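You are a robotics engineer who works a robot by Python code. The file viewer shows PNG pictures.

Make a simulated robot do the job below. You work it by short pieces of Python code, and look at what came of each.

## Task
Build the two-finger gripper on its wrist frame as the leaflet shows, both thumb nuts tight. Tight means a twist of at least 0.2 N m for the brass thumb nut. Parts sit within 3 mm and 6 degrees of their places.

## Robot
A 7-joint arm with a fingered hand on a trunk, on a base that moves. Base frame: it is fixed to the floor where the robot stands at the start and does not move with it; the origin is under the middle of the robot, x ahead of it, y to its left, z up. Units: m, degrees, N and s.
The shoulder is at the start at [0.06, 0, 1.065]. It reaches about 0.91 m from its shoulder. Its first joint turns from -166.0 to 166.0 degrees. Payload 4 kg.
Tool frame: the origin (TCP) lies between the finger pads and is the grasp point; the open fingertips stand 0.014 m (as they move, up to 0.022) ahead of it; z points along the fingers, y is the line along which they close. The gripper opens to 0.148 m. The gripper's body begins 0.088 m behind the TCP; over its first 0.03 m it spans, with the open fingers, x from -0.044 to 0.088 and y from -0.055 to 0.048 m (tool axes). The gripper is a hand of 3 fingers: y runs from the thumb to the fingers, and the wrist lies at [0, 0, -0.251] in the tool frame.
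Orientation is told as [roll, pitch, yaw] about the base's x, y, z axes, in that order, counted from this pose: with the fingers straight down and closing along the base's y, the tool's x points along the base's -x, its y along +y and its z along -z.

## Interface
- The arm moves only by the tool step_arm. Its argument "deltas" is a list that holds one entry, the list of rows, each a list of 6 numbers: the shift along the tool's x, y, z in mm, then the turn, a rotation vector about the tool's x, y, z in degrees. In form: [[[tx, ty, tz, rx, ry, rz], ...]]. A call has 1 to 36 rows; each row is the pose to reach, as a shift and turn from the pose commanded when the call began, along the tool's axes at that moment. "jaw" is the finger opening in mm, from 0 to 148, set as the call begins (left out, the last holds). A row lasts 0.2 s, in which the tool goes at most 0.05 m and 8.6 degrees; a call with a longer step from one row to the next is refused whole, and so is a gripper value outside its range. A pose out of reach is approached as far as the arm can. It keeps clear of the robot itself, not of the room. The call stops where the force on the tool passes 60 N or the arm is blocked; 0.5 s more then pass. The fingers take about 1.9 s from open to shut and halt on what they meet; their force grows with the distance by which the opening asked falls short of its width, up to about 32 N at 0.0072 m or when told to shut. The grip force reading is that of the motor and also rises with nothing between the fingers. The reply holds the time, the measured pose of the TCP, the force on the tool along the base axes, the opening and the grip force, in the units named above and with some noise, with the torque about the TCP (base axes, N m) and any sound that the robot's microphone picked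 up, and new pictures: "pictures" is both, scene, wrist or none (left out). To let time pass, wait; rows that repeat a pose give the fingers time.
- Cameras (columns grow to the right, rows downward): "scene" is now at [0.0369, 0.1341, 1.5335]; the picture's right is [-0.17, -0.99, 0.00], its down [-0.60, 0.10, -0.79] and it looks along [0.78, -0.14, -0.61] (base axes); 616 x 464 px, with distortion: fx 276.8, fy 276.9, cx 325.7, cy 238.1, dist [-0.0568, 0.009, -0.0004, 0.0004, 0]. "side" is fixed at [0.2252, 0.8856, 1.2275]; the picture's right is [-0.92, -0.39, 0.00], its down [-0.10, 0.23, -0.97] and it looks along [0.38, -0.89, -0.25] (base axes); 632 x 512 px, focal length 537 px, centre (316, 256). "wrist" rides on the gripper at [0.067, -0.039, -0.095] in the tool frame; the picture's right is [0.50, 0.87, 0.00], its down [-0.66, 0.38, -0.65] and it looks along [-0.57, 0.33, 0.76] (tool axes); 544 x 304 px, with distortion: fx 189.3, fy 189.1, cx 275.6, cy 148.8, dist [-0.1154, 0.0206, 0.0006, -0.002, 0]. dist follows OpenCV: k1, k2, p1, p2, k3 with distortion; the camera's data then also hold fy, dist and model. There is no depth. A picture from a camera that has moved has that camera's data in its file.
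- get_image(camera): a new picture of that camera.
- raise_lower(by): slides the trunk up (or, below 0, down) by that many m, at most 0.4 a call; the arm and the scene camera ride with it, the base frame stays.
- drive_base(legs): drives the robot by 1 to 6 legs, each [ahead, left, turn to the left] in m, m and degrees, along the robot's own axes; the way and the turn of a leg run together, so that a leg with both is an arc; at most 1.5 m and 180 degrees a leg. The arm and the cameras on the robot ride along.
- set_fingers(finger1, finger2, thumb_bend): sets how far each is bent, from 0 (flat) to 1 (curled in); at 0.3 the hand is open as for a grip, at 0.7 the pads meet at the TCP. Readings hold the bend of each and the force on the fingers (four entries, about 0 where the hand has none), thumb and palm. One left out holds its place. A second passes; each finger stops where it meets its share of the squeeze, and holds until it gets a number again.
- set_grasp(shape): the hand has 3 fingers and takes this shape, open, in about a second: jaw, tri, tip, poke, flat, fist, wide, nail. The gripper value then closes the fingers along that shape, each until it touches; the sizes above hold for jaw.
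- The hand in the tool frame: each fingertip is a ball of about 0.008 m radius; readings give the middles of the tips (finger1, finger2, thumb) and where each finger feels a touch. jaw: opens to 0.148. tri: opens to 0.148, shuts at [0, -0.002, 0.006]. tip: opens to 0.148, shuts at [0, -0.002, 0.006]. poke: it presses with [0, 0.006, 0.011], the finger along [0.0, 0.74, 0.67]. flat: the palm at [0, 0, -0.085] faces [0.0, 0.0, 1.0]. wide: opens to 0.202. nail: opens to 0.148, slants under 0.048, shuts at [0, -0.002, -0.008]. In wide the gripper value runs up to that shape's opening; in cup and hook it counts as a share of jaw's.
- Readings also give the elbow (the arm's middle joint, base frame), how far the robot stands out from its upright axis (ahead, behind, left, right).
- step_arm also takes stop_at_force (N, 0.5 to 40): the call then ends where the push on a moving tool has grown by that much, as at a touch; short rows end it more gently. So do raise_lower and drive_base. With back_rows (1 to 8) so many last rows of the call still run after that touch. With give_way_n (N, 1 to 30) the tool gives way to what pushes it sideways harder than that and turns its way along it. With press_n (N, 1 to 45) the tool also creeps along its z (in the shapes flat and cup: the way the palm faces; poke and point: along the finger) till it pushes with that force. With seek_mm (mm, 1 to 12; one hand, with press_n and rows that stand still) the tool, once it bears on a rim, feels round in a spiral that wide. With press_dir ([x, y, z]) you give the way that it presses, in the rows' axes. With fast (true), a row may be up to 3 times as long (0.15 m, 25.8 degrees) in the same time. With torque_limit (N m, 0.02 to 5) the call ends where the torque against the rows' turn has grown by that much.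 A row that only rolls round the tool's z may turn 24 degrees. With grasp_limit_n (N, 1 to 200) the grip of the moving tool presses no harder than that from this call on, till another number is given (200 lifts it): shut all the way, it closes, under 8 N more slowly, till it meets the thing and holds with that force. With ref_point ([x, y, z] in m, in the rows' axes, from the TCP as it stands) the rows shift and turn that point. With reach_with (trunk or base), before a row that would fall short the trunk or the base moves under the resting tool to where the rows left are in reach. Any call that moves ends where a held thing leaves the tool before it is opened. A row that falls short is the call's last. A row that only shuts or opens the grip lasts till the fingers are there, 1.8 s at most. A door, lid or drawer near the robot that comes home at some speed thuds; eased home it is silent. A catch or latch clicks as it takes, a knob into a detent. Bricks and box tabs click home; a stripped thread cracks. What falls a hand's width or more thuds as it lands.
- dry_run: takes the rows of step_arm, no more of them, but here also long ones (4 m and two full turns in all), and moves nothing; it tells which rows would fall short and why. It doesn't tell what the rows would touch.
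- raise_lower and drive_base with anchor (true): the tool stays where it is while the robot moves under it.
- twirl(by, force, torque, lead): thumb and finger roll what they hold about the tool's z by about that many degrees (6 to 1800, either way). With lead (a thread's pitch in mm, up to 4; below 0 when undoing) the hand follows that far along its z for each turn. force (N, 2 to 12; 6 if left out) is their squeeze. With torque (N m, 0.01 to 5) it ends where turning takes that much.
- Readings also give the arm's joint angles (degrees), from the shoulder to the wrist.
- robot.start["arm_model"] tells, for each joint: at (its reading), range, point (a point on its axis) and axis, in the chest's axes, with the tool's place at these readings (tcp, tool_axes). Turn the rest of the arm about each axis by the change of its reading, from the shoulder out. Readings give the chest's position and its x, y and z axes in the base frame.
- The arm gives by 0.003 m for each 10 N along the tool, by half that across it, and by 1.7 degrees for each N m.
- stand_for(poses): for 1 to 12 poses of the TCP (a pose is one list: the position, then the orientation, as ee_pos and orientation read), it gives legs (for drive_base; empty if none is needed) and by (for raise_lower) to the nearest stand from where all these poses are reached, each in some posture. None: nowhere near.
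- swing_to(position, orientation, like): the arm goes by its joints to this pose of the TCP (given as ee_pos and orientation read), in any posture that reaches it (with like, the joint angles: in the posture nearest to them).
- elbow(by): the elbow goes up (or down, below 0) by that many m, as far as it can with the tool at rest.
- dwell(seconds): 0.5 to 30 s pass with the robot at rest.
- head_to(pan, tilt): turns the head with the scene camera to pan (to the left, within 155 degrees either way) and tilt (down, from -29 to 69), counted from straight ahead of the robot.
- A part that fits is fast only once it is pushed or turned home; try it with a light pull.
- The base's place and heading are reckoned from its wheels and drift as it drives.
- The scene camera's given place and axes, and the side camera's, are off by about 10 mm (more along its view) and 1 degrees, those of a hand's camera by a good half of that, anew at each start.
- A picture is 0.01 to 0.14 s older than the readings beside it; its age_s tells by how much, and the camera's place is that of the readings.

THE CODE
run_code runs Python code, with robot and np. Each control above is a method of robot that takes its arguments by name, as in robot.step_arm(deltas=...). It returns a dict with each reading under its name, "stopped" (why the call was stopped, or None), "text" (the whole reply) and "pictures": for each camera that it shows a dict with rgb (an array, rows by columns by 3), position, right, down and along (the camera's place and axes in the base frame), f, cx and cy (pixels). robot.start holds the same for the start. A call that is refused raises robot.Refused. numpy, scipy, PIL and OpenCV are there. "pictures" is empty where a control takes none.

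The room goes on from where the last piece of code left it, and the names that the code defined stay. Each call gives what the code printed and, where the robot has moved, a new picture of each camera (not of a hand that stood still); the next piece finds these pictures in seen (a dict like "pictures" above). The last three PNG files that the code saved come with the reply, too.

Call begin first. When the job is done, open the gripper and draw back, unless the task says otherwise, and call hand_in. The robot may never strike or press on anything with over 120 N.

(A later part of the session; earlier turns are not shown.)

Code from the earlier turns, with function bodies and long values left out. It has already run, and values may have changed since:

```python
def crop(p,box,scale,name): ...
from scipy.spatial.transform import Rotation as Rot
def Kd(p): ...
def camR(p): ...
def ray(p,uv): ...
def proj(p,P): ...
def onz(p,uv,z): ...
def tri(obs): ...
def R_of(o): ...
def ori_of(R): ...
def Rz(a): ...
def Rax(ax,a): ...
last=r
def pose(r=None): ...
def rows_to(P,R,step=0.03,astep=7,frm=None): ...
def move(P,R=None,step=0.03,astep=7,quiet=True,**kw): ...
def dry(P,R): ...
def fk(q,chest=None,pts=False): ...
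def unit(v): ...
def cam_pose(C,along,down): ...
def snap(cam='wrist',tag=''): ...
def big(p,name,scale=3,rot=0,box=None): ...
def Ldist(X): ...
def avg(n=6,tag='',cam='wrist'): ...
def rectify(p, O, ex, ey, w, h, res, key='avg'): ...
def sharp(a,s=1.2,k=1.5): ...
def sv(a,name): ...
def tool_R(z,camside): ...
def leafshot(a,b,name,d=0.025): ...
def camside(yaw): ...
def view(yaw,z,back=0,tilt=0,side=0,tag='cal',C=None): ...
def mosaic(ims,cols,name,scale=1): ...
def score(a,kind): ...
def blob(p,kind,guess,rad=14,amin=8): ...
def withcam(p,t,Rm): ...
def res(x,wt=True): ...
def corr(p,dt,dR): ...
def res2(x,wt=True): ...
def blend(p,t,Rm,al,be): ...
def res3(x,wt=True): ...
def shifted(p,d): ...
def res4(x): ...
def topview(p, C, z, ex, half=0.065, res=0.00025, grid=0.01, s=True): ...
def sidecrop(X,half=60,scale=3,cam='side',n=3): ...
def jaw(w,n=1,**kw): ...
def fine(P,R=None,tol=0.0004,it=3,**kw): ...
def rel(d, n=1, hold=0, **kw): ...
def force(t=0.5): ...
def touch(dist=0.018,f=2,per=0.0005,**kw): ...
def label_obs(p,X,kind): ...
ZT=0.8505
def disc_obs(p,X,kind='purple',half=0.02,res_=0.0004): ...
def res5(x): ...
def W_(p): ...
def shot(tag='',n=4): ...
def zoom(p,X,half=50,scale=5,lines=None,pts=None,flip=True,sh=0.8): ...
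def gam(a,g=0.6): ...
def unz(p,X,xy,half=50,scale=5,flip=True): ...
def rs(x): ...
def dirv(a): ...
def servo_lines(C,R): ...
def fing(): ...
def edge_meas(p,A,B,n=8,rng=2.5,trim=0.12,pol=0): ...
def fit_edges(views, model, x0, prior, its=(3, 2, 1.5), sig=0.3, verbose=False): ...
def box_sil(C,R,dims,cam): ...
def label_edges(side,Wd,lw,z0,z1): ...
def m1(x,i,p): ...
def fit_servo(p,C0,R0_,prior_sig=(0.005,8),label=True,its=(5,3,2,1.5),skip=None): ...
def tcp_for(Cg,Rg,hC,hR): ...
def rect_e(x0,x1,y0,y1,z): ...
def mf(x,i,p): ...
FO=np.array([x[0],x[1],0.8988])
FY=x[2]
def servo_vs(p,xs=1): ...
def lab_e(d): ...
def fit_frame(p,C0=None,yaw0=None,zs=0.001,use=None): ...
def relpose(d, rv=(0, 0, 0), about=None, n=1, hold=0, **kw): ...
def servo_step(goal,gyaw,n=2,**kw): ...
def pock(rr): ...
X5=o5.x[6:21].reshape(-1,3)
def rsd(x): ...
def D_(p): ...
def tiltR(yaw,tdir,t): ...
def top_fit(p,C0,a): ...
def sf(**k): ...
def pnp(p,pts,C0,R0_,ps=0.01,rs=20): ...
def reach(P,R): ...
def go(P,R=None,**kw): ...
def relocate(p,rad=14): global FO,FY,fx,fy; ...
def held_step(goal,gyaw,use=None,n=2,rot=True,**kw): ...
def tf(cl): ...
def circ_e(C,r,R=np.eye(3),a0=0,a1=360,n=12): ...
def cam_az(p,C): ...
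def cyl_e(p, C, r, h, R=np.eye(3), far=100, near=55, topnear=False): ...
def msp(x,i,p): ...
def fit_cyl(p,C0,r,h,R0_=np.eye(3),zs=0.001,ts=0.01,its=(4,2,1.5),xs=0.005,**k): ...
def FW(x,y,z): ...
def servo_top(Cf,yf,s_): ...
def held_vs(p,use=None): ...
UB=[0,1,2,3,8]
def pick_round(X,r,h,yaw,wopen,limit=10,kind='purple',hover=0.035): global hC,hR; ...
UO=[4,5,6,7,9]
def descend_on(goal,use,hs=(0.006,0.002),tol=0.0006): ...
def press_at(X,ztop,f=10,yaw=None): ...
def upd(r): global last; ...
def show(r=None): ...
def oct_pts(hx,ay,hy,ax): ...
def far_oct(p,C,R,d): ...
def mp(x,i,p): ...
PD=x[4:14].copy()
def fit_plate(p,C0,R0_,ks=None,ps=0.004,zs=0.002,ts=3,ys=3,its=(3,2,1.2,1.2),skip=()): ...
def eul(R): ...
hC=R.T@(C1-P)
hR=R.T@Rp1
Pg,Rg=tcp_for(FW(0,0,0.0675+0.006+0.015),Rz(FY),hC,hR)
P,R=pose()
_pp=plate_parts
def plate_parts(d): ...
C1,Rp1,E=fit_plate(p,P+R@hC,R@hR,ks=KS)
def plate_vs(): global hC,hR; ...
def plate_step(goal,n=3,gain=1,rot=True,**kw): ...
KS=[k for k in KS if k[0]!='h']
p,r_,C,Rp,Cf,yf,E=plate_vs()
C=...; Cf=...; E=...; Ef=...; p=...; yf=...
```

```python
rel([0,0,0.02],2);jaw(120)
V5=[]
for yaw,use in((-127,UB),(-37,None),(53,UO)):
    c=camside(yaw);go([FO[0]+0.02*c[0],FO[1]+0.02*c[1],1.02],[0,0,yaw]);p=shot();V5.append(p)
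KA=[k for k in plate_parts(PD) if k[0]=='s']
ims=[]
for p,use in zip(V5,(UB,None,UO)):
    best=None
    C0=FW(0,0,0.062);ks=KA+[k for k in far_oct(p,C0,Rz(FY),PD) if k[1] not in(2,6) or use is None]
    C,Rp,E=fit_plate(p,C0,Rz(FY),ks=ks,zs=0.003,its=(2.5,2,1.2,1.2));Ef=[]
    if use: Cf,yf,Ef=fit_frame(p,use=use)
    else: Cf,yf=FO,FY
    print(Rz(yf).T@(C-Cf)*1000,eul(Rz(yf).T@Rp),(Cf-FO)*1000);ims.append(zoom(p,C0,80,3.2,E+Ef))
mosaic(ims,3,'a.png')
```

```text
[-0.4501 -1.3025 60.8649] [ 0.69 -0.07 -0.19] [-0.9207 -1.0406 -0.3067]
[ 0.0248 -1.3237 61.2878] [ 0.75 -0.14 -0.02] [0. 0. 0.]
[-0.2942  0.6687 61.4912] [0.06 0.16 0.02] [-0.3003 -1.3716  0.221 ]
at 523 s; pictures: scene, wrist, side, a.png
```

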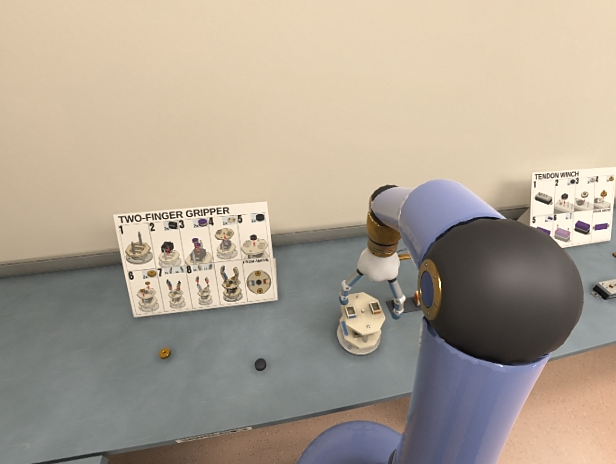

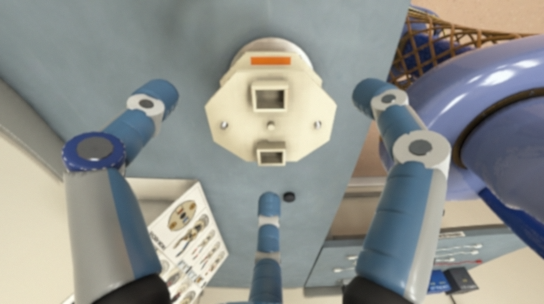

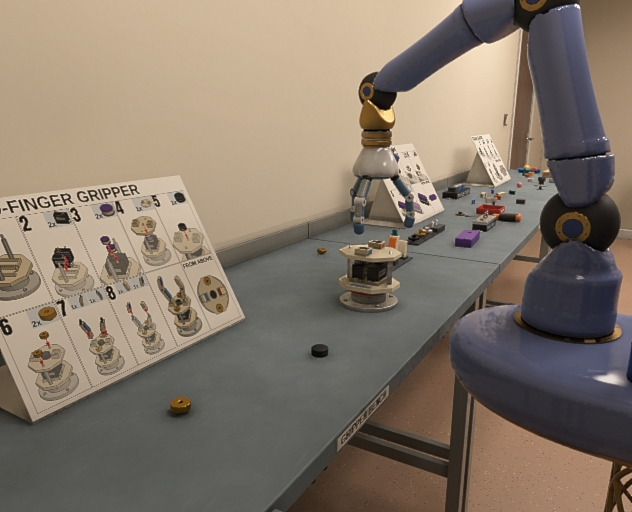

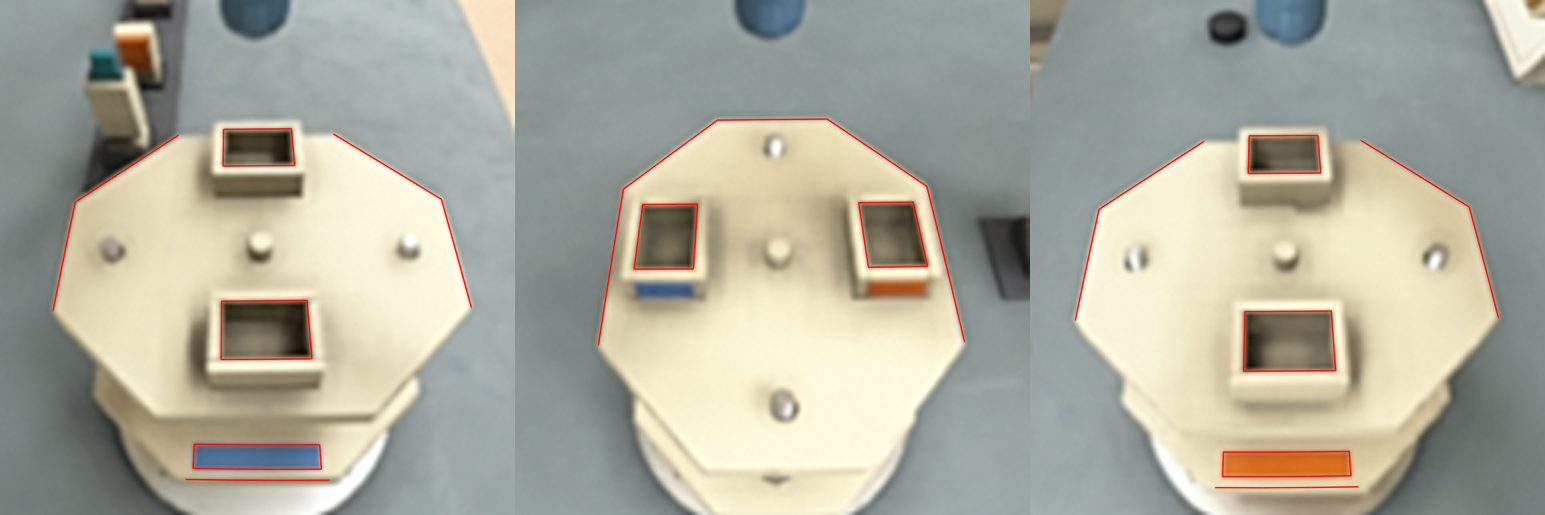

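```python
FITS=[]
for p in V5:
    C0=FW(0,0,0.062);ks=KA+[k for k in far_oct(p,C0,Rz(FY),PD) if k[1] not in(2,6)]
    C,Rp,E=fit_plate(p,C0,Rz(FY),ks=ks,zs=0.003,ts=0.2,its=(2.5,2,1.2,1.2));FITS.append((C,eul(Rp)[0]));print(C,eul(Rp))
PO=np.mean([f[0] for f in FITS],0);PYW=np.mean([f[1] for f in FITS]);print(PO-FO,PYW)
V5r=[]
for p,f in zip(V5,FITS): q=dict(p);q['position']=p['position']+PO-f[0];V5r.append(q)
mosaic([zoom(p,PO+Rz(PYW)@[xx,0,0.003],12,12,circ_e(PO+Rz(PYW)@[xx,0,0.0],0.003)) for xx in(0.045,0,-0.045) for p in V5r],3,'a.png')
Xd=X5[4]+[0.001,0.002,0];jaw(70)
go([Xd[0],Xd[1],1.02],[0,0,-37]);V6=[]
for yaw in(-37,-127):
    go([Xd[0],Xd[1],0.90],[0,0,yaw]);V6.append(shot())
mosaic([gam(zoom(p,Xd,35,8),0.5) for p in V6]+[gam(zoom(D_(avg(8,cam='side')),Xd,35,8,sh=0.4),0.5)],3,'b.png')
```

```text
[ 0.5364 -0.1259  0.9594] [-7.09 -0.05 -0.09]
[ 0.5372 -0.1249  0.9609] [-6.61  0.07 -0.04]
[ 0.5374 -0.1244  0.9605] [-7.07  0.1   0.01]
[-0.0009 -0.0014  0.0615] -6.923333333333333
at 532 s; pictures: scene, wrist, side, a.png, b.png
```

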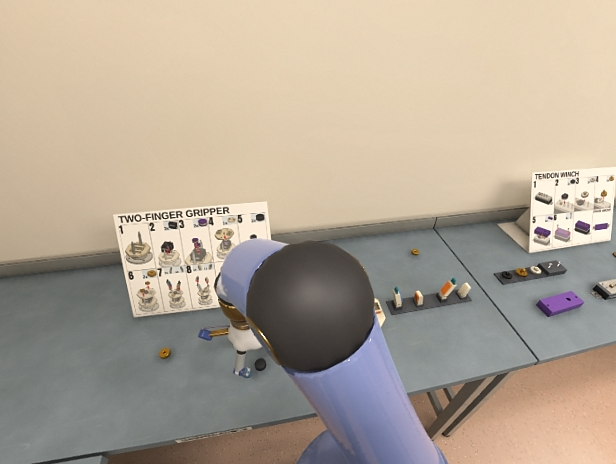

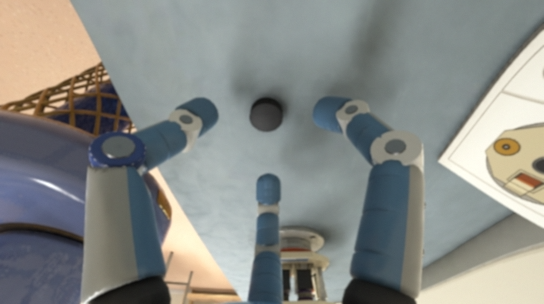

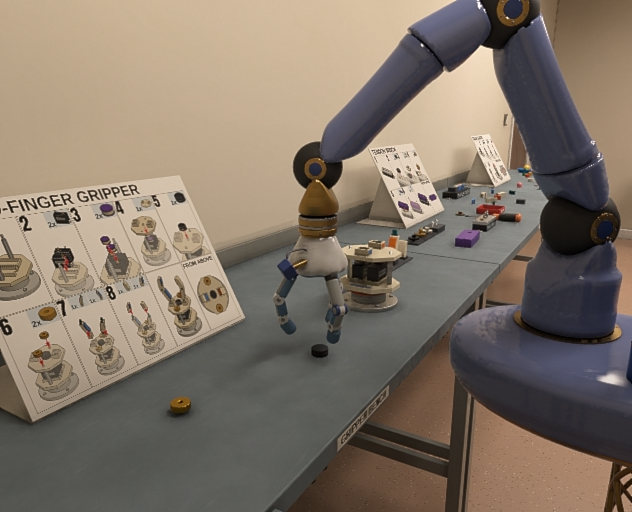

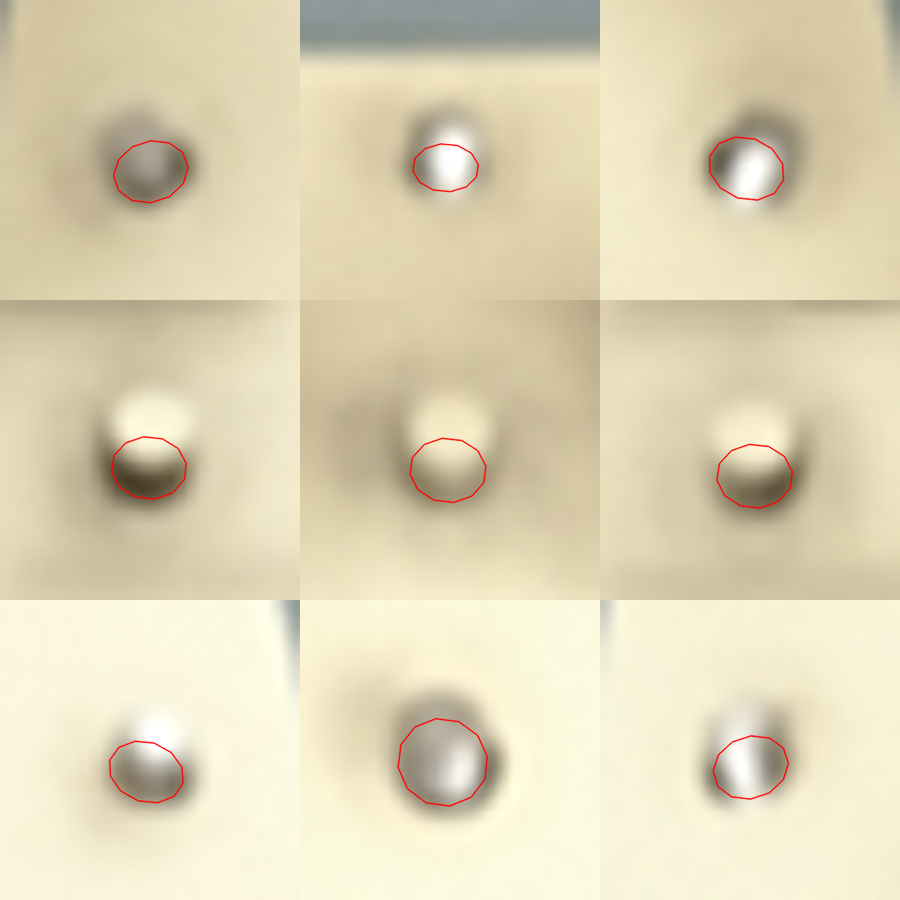

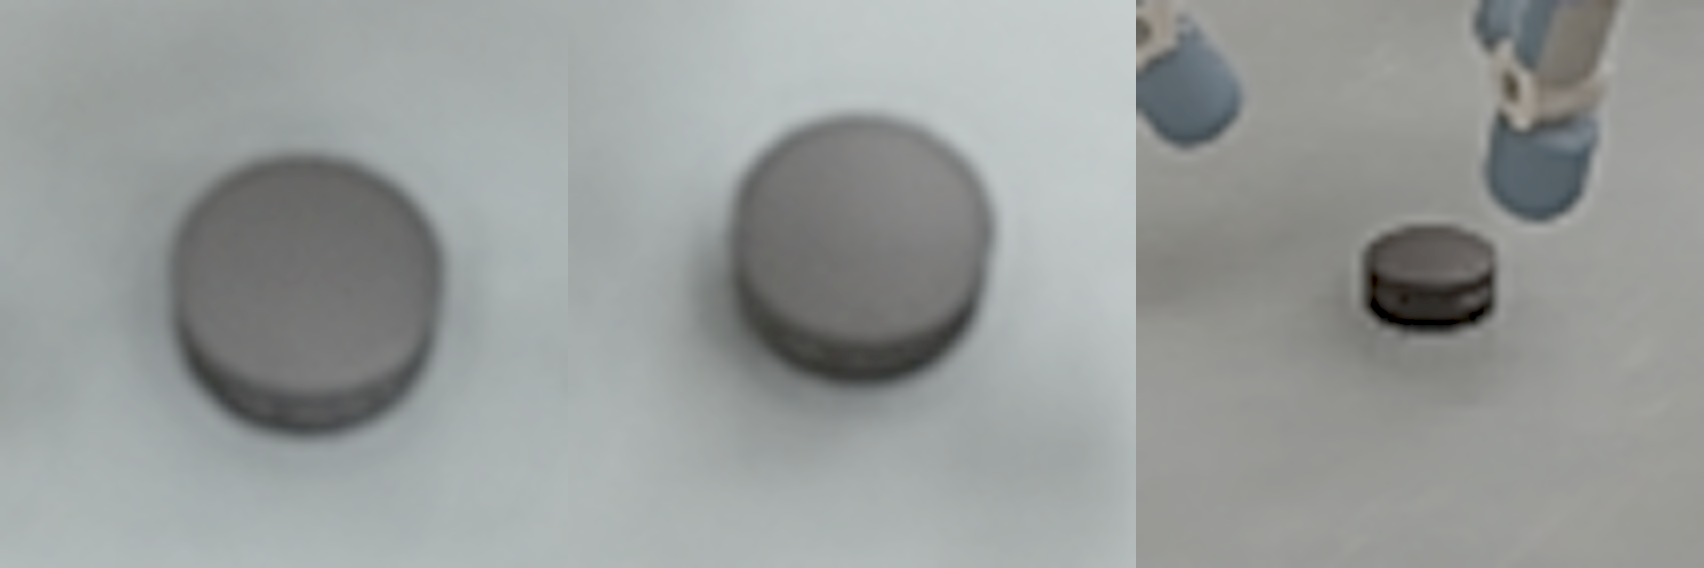

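```python
c=[onz(p,blob(p,'dark',proj(p,Xd),14),ZT+0.006) for p in V6];print(c);c=np.mean(c,0)
x=fit_edges(V6,msp,[c[0],c[1],0.0137,0.011]+[0]*6,lambda x:x[4:]/0.0008,verbose=True);print(x)
PR_,PH_=x[2],x[3];Xd=np.array([x[0],x[1],ZT])
off=(PR_+0.0083)*np.tan(np.radians(30));print(off)
jaw(48);upd(robot.set_fingers(finger2=0.49))
yaw=FY+90-210;cs=camside(yaw);G=Xd-off*cs
go([G[0],G[1],0.877],[0,0,yaw],step=0.008,stop_at_force=3)
p=shot();C,_,E=fit_cyl(p,Xd,PR_,PH_);P,R=pose();G=C-off*cs;print(G-P)
rel([G[0]-P[0],G[1]-P[1],-0.004],2)
r=touch(0.012,2,per=0.0005);show();p=shot();P,R=pose();C,_,E=fit_cyl(p,np.array([C[0],C[1],P[2]-0.0148]),PR_,PH_,zs=0.0003);print(R.T@(C-P),(C-P)@cs);fing()
sv(gam(zoom(p,C,60,5,E),0.6),'a.png')
```

```text
[array([0.5327, 0.1458, 0.8565]), array([0.5369, 0.1478, 0.8565])]
n 102 rms px 0.10697327469462097 sd [0.0006 0.0009 0.0001 0.0004 0.0006 0.0009 0.0006 0.0006 0.0009 0.0006]
[ 0.5337  0.1446  0.0139  0.0102 -0.0002  0.0007  0.0001  0.0002 -0.0007
  0.    ]
0.012823364766755855
[-0.0007  0.0004 -0.0261]
t 540.5 pos [0.5314, 0.1324, 0.8651] ori [0.3, 0.0, -127.1] F [0.5, -0.2, 1.5] M [0.01, 0.0, -0.03] w 0.0399 gf 0.7 stop stopped in row 19: the force on the tool changed by as much as was ask
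[ 0.0113 -0.0063  0.0146] 0.012884721210158065
  w 0.0399 gf 0.7 ff [0.9, 0.0, 0.0, 0.0, 0.1, 0.0] tips [[0.0264, 0.0165, 0.0063], [-0.0405, 0.0231, 0.0065], [-0.0002, -0.0319, 0.0062]] touch [[0.0288, 0.0123, 0.0148], None, None] F [0.5, -0.2, 1.5]
at 541 s; pictures: scene, wrist, side, a.png
```

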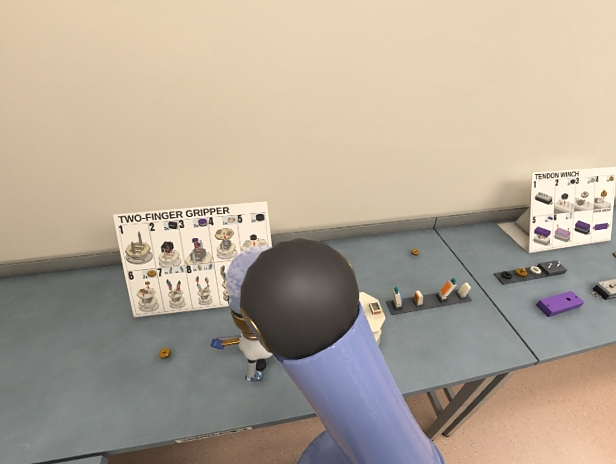

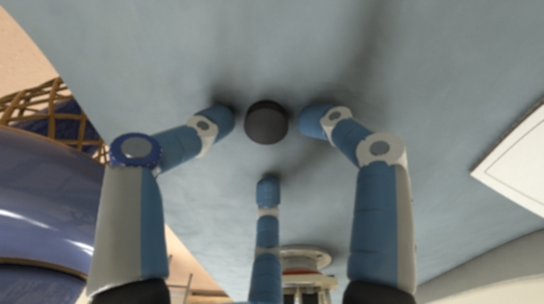

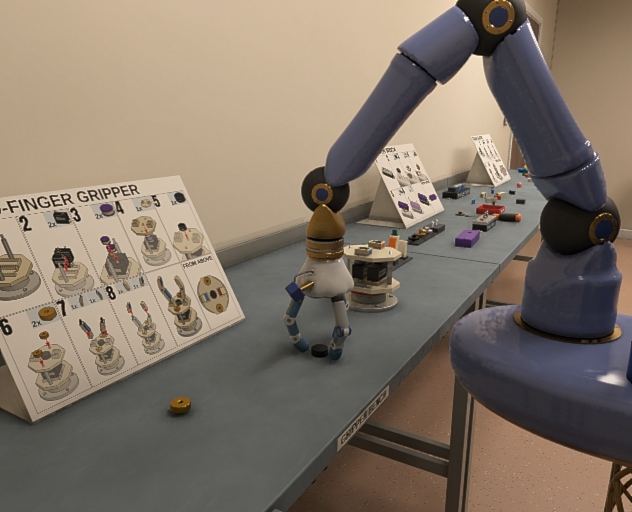

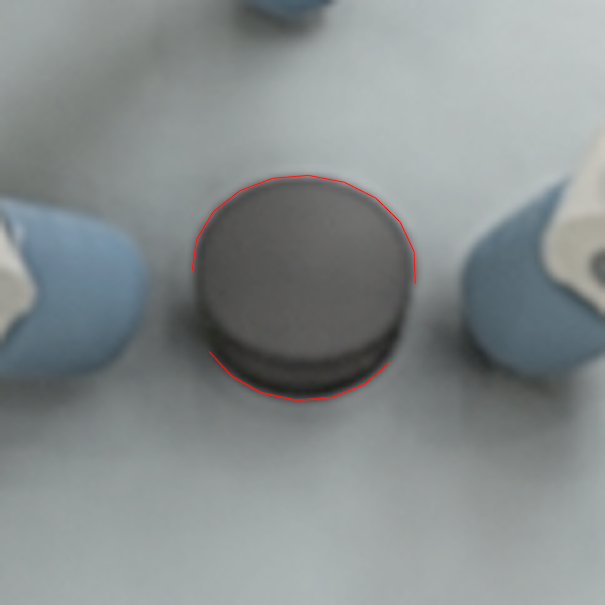

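```python
rel([0,0,0.0003],grasp_limit_n=12)
sf(finger1=0.595,thumb_bend=0.595);fing()
sf(finger1=0.63,thumb_bend=0.625);fing()
p=shot();z0=gam(zoom(p,C,60,4,E),0.6)
if min(last['finger forces'][0],last['finger forces'][4])>1.5:
    rel([0,0,0.006],4);upd(robot.dwell(seconds=0.5));fing()
p=shot();P,R=pose();C1,Rs,E=fit_cyl(p,P+R@[0.011,-0.006,0.016],PR_,PH_,zs=0.002,ts=5,far=70,near=35);print(R.T@(C1-P),Rot.from_matrix(Rs).as_rotvec(degrees=True))
mosaic([z0,gam(zoom(p,C1,60,4,E),0.6),gam(zoom(D_(avg(8,cam='side')),C1,60,4,sh=0.4),0.6)],3,'a.png')
```

```text
{'finger1': 0.595, 'thumb_bend': 0.595} [0.59, 0.49, 0.59] [[0.0256, 0.0152, 0.0066], [-0.0405, 0.0231, 0.0065], [0.0002, -0.0284, 0.0058]] [0.2, 0.0, 0.0, 0.0, 0.1, 0.0]
  w 0.0351 gf 0.3 ff [0.2, 0.0, 0.0, 0.0, 0.1, 0.0] tips [[0.0256, 0.0152, 0.0066], [-0.0405, 0.0231, 0.0065], [0.0002, -0.0284, 0.0058]] touch None F [0.02, -0.18, 0.45]
{'finger1': 0.63, 'thumb_bend': 0.625} [0.62, 0.49, 0.62] [[0.02, 0.01, 0.0053], [-0.0405, 0.0231, 0.0065], [0.0, -0.0225, 0.0058]] [5.7, 0.0, 0.0, 0.0, 5.6, 0.0]
  w 0.0237 gf 4.9 ff [5.7, 0.0, 0.0, 0.0, 5.6, 0.0] tips [[0.02, 0.01, 0.0053], [-0.0405, 0.0231, 0.0065], [0.0, -0.0225, 0.0058]] touch [[0.0173, 0.0062, 0.0068], None, [0.0022, -0.0179, 0.0052]] F [-0.03, -0.05, 1.11]
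  w 0.0238 gf 5.5 ff [5.4, 0.0, 0.1, 0.0, 5.3, 0.0] tips [[0.021, 0.0104, 0.0063], [-0.0405, 0.0231, 0.0065], [0.0, -0.0225, 0.0058]] touch [[0.0183, 0.0054, 0.0078], None, [0.0037, -0.0176, 0.0062]] F [-0.26, -0.46, -0.32]
[ 0.0104 -0.0063  0.0143] [-0.7608  2.605   0.    ]
at 546 s; pictures: scene, wrist, side, a.png
```

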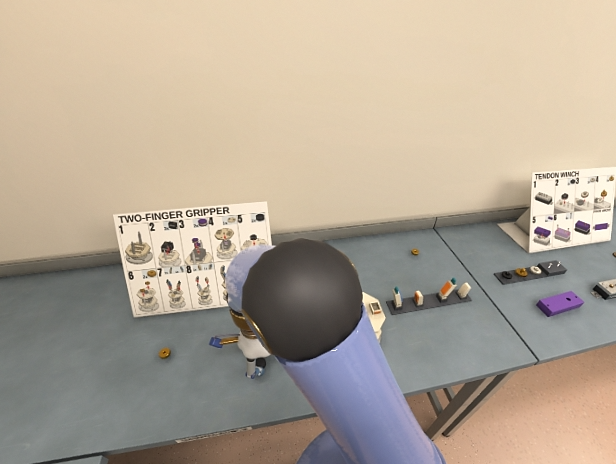

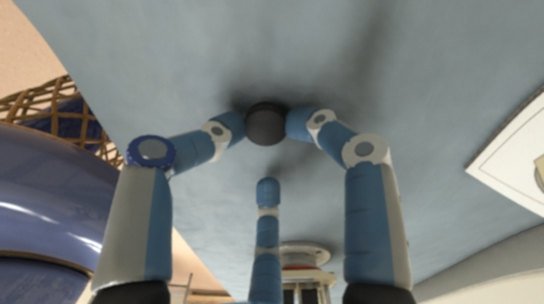

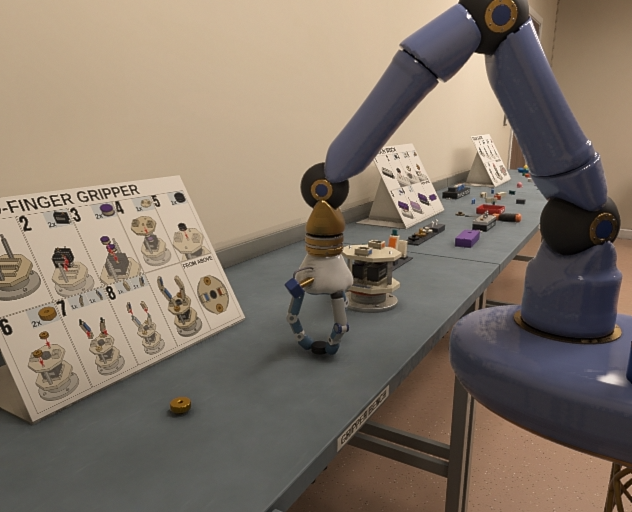

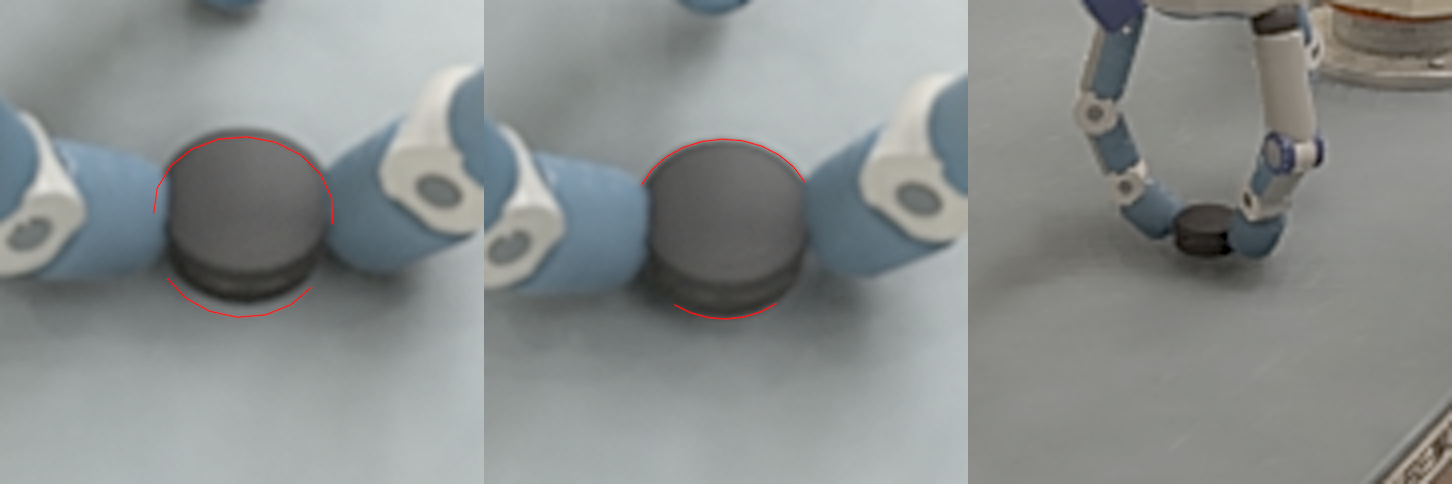

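```python
hC=R.T@(C1-P);hR=R.T
def PW(x,y,z): return PO+Rz(PYW)@np.array([x,y,z])
Rg=R_of([0,0,PYW+90-210]);Pg=PO-Rg@hC
P,R=pose();go([P[0],P[1],1.02],R,step=0.015);go([Pg[0],Pg[1],1.02],Rg,step=0.015);go(Pg+[0,0,0.024],Rg,step=0.006,stop_at_force=2);fing()
p=shot();P,R=pose();C1,Rs,E=fit_cyl(p,P+R@hC,PR_,PH_,zs=0.0005,ts=3,far=65,near=30,its=(2,1.5,1.2));print(R.T@(C1-P),Rot.from_matrix(Rs).as_rotvec(degrees=True))
sv(gam(zoom(p,PO,90,5,E+[(PW(*A),PW(*B)) for k,(A,B) in plate_parts(PD).items() if k[0] in('s','o')]),0.8),'a.png')
```

```text
w 0.0237 gf 5.3 ff [5.2, 0.0, 0.0, 0.0, 5.3, 0.0] tips [[0.021, 0.0104, 0.0063], [-0.0405, 0.0231, 0.0065], [0.0, -0.0225, 0.0058]] touch [[0.0184, 0.0055, 0.0066], None, [0.0035, -0.0178, 0.0061]] F [-0.6, -0.5, 0.3]
[ 0.01   -0.0061  0.0149] [-1.572   1.4212  0.    ]
at 554 s; pictures: scene, wrist, side, a.png
```

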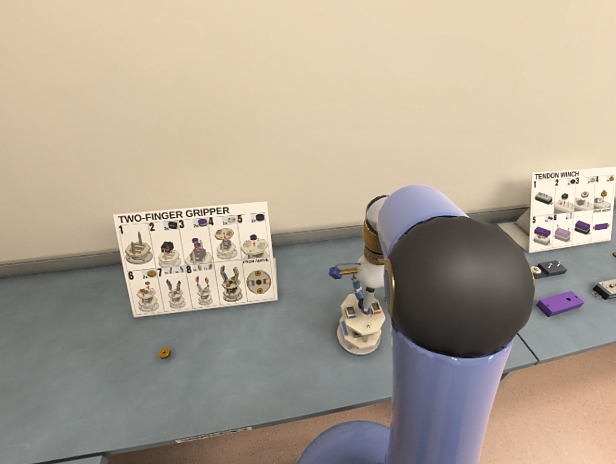

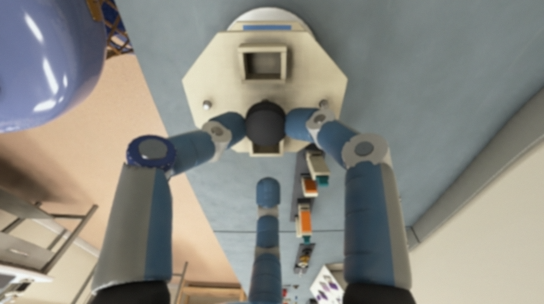

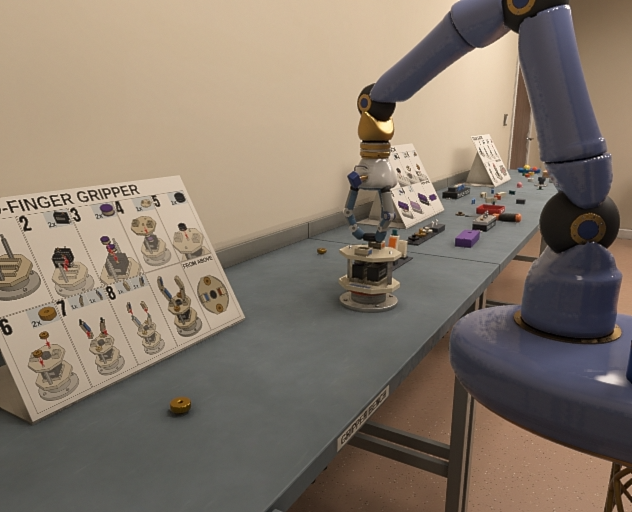

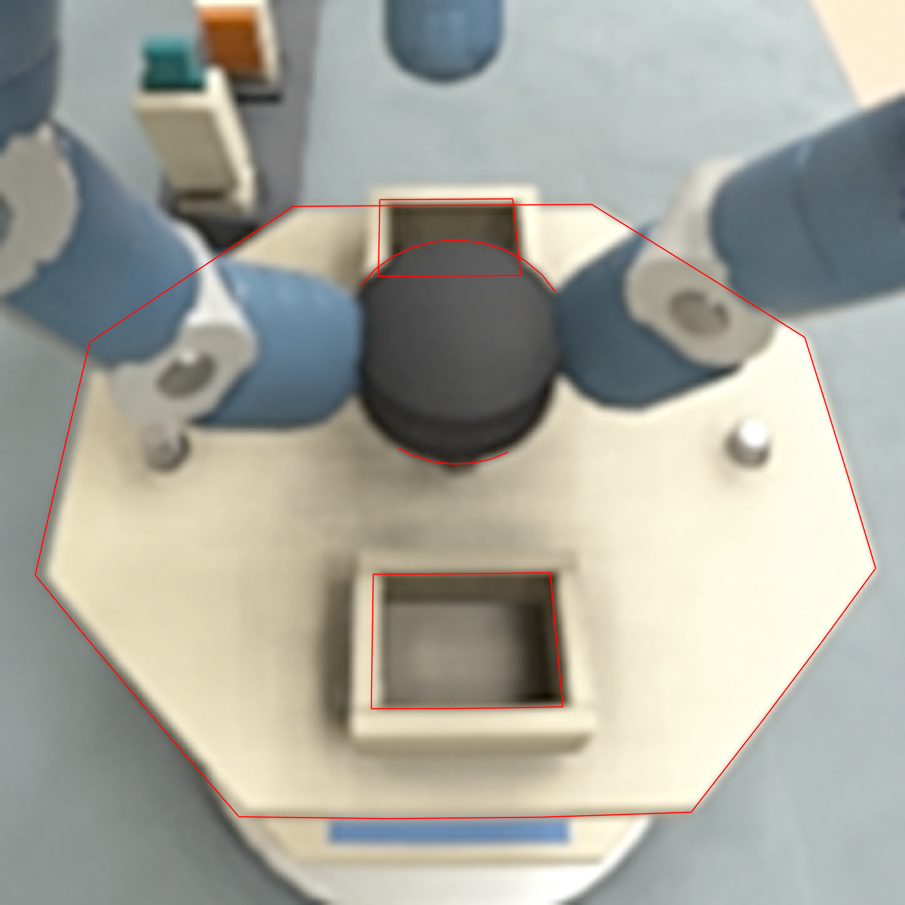

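```python
def plate_ref(p,ks,its=(3,2,1.2,1.2)):
    C,Rp,E=fit_plate(p,PO,Rz(PYW),ks=ks,ps=0.003,zs=0.0015,ts=0.15,ys=1,its=its);return C,eul(Rp)[0],E
def on_plate(ks):
    p=shot();P,R=p['tcp'];C,yf,E=plate_ref(p,ks);r_=Rz(yf).T@(P+R@hC-C)
    print('held on plate',np.round(r_*1000,2),'by tcp',np.round(Rz(PYW).T@(P+R@hC-PO)*1000,1));return p,r_,C,yf,E
def pstep(goal,ks,n=3,gain=1,**kw):
    p,r_,C,yf,E=on_plate(ks);d=Rz(yf)@(np.array(goal)-r_);d[:2]*=gain;rel(d,n,**kw)
    if last['stopped']: show()
def palign(goal,ks,tol=0.0006,tries=3):
    for k in range(tries+1):
        p,r_,C,yf,E=on_plate(ks)
        if np.linalg.norm((r_-goal)[:2])<tol or k==tries: break
        d=Rz(yf)@(np.array(goal)-r_);d[2]=0;rel(0.6*d)
    return p,r_,C,yf,E
hC=np.array([0.0102,-0.0062,0.0146])
KB=[('s',1,i) for i in range(4)]+[('o',0),('o',1),('o',3),('o',4)]
pstep([0,0,0.014],KB,n=4,stop_at_force=2);pstep([0,0,0.009],KB,n=3,stop_at_force=2);palign(np.array([0,0,0.009]),KB)
r=touch(0.007,1.5,per=0.0004);show();p,r_,C,yf,E=on_plate(KB);print(force());fing()
mosaic([gam(zoom(p,PO,90,4,E),0.8),gam(zoom(D_(avg(8,cam='side')),PO,90,4,sh=0.4),0.7)],2,'a.png')
```

```text
held on plate [ 1.31 -0.05 24.43] by tcp [ 0.3 -0.6 23. ]
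held on plate [-0.67  0.9  13.69] by tcp [-1.1  0.4 13.5]
held on plate [-0.58  0.27  8.04] by tcp [-0.8 -1.2  8.6]
held on plate [-0.7  -0.53  7.87] by tcp [-1.5 -1.2  7.3]
held on plate [ 0.42 -0.39  7.3 ] by tcp [1.  0.4 6.9]
t 561.3 pos [0.5353, -0.1367, 0.9766] ori [0.1, 0.1, -127.0] F [0.3, 0.2, 0.9] M [-0.01, -0.05, -0.01] w 0.0235 gf 5.4 stop stopped in row 18: the force on the tool changed by as much as was ask
held on plate [-0.12  0.2   1.8 ] by tcp [-0.5  0.2  1.7]
[0.36 0.32 1.05]
  w 0.0235 gf 5.1 ff [5.6, 0.0, 0.1, 0.0, 5.6, 0.0] tips [[0.021, 0.0104, 0.0063], [-0.0405, 0.0231, 0.0065], [0.0, -0.0225, 0.0058]] touch [[0.0185, 0.0049, 0.0069], None, [0.0029, -0.0187, 0.0062]] F [0.36, 0.32, 1.05]
at 562 s; pictures: scene, wrist, side, a.png
```

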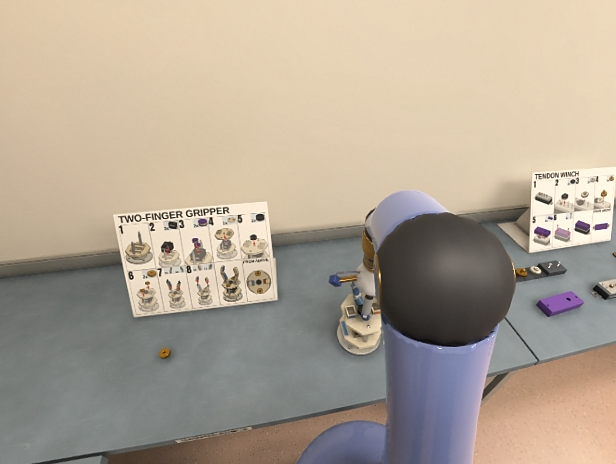

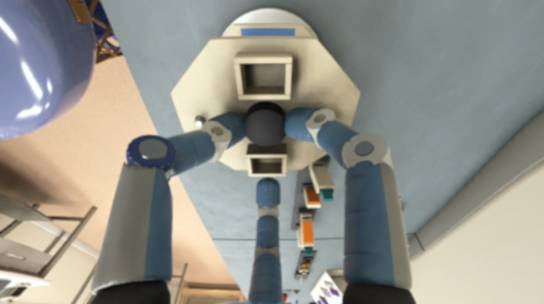

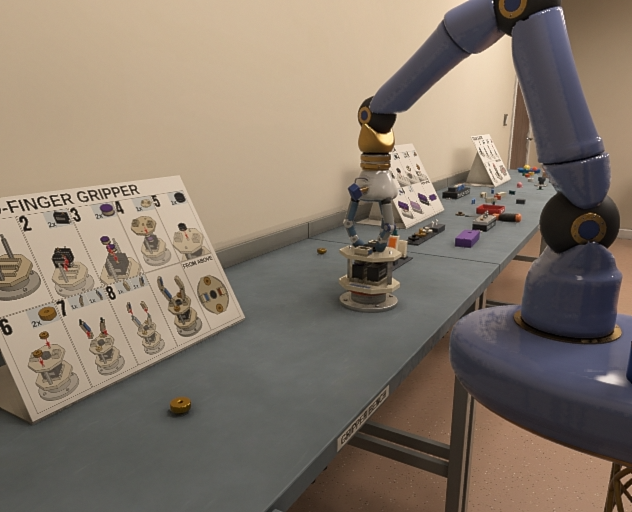

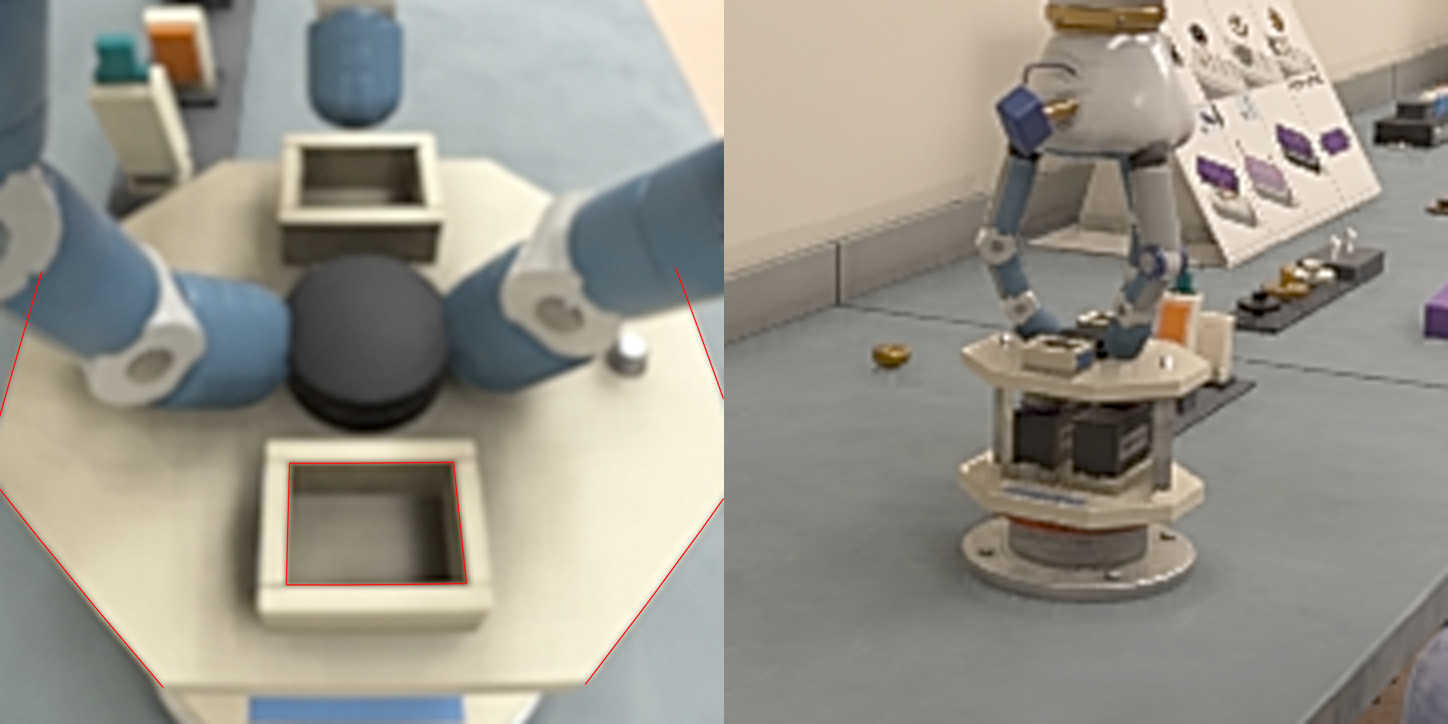

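```python
r=touch(0.005,5,per=0.0004);show();p,r_,C,yf,E=on_plate(KB);print(force());fing()
rel([0,0,0.0006]);upd(robot.set_fingers(finger1=0.585,thumb_bend=0.585));fing();rel([0,0,0.03],6,stop_at_force=3);show()
p=shot();z0=gam(zoom(p,PO,70,4),0.8)
upd(robot.set_grasp(shape='jaw'));jaw(0,1,grasp_limit_n=10)
go([PO[0],PO[1],1.005],[0,0,PYW+60-210+0])
press_at(PO,PO[2]+0.0125,f=10)
p=shot();mosaic([z0,gam(zoom(D_(avg(8,cam='side')),PO,35,8,sh=0.4),0.7)[:564,:564]],2,'a.png')
```

```text
!! 564.0 heard: snap
t 564.0 pos [0.5354, -0.1365, 0.9764] ori [0.1, 0.1, -127.0] F [-0.5, -0.2, 1.4] M [-0.03, 0.02, 0.0] w 0.0234 gf 5.4 stop stopped in row 8: the force on the tool changed by as much as was aske
held on plate [-0.11  0.43  1.57] by tcp [-0.5  0.4  1.5]
[-0.3   0.45  1.97]
  w 0.0234 gf 5.0 ff [5.6, 0.0, 0.1, 0.0, 5.8, 0.1] tips [[0.021, 0.0104, 0.0063], [-0.0405, 0.0231, 0.0065], [0.0006, -0.0228, 0.0052]] touch [[0.0181, 0.0044, 0.0063], None, [0.0027, -0.0186, 0.0053]] F [-0.3, 0.45, 1.97]
  w 0.0362 gf 0.1 ff [0.1, 0.0, 0.0, 0.0, 0.0, 0.0] tips [[0.0263, 0.0146, 0.0054], [-0.0405, 0.0231, 0.0065], [-0.0001, -0.0301, 0.0047]] touch None F [0.09, -0.06, 0.37]
t 567.4 pos [0.5354, -0.1363, 1.0044] ori [0.1, 0.1, -127.0] F [0.4, -1.1, 0.1] M [-0.03, 0.02, -0.01] w 0.0373 gf 0.0 stop 
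t 579.1 pos [0.5389, -0.1234, 0.9911] ori [-0.2, -0.3, -157.1] F [0.1, -0.9, 1.2] M [0.0, 0.04, 0.03] w 0.0 gf 10.0 stop stopped in row 11: the force on the tool changed by as much as was ask
t 581.6 pos [0.539, -0.1239, 0.991] ori [-0.2, -0.3, -157.1] F [0.1, -0.3, 1.6] M [0.01, 0.01, 0.0] w 0.0 gf 10.6 stop stopped in row 10: the force on the tool changed by as much as was ask
[0.37 0.18 1.49] z 0.07779999999999998 0.07769999999999999
  w 0.0 gf 10.0 ff [0.0, 0.0, 0.0, 0.0, 0.1, 0.1] tips [[0.0055, 0.0042, 0.0072], [-0.0049, 0.0041, 0.0074], [0.0004, -0.0062, 0.0069]] touch None F [0.37, 0.18, 1.49]
at 584 s; pictures: scene, wrist, side, a.png
```

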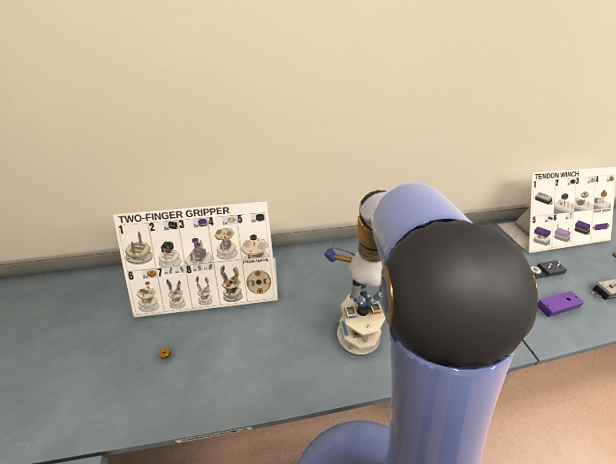

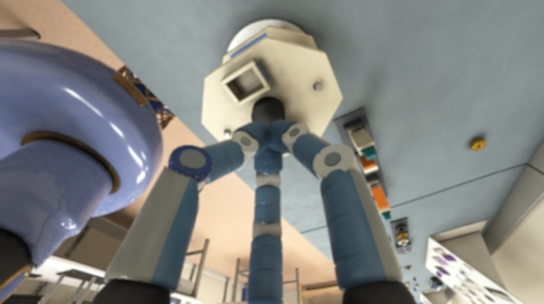

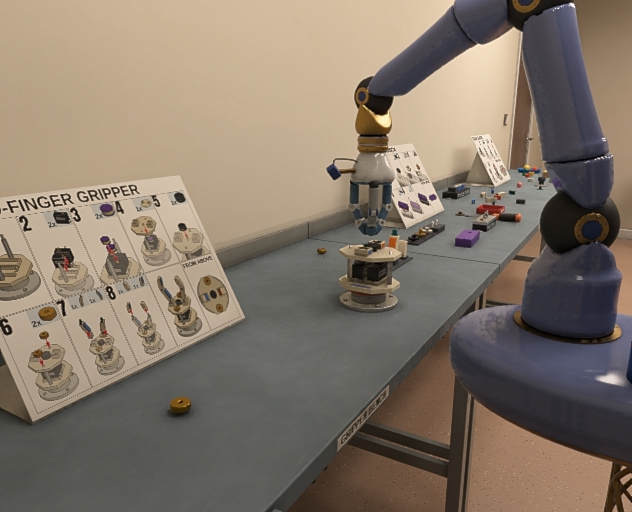

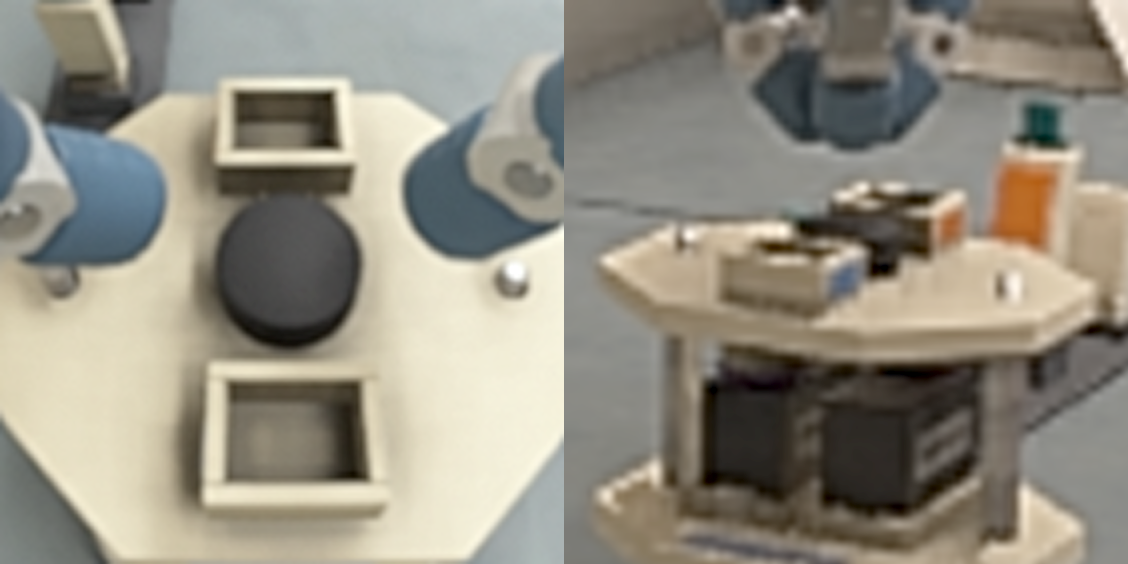

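```python
jaw(120);V7=[]
for az in(90,180,270):
    yaw=PYW+az-210;c=camside(yaw);go([PO[0]+0.012*c[0],PO[1]+0.012*c[1],1.005],[0,0,yaw]);p=shot()
    ks=KA+[k for k in far_oct(p,PO,Rz(PYW),PD) if k[1] not in(2,6)]
    C,yf,E=plate_ref(p,ks);print((C-PO)*1000,yf-PYW);q=dict(p);q['position']=p['position']+PO-C;V7.append(q)
def mpad(x,i,p):
    C=PO+x[:3];az=cam_az(p,C);return circ_e(C+[0,0,x[4]],x[3],np.eye(3),az+80,az+280,10)+circ_e(C,x[3],np.eye(3),az-55,az+55,6)
x=fit_edges(V7,mpad,[0,0,0.001,0.0139,0.0105],lambda x:x[:3]/0.01,verbose=True);print(x*1000)
mosaic([gam(zoom(p,PO,32,8,mpad(x,i,p)),0.7) for i,p in enumerate(V7)],3,'a.png')
```

```text
[-0.7104 -0.5207  0.3571] 0.06333333333333258
[ 1.375   0.2215 -0.0951] 0.4233333333333329
[-0.1191  1.338   0.2791] -0.13666666666666671
n 144 rms px 0.2725093442836971 sd [0.     0.     0.0002 0.0001 0.0003]
[ 0.0537  0.0127  1.2148 13.7312 10.628 ]
at 598 s; pictures: scene, wrist, side, a.png
```

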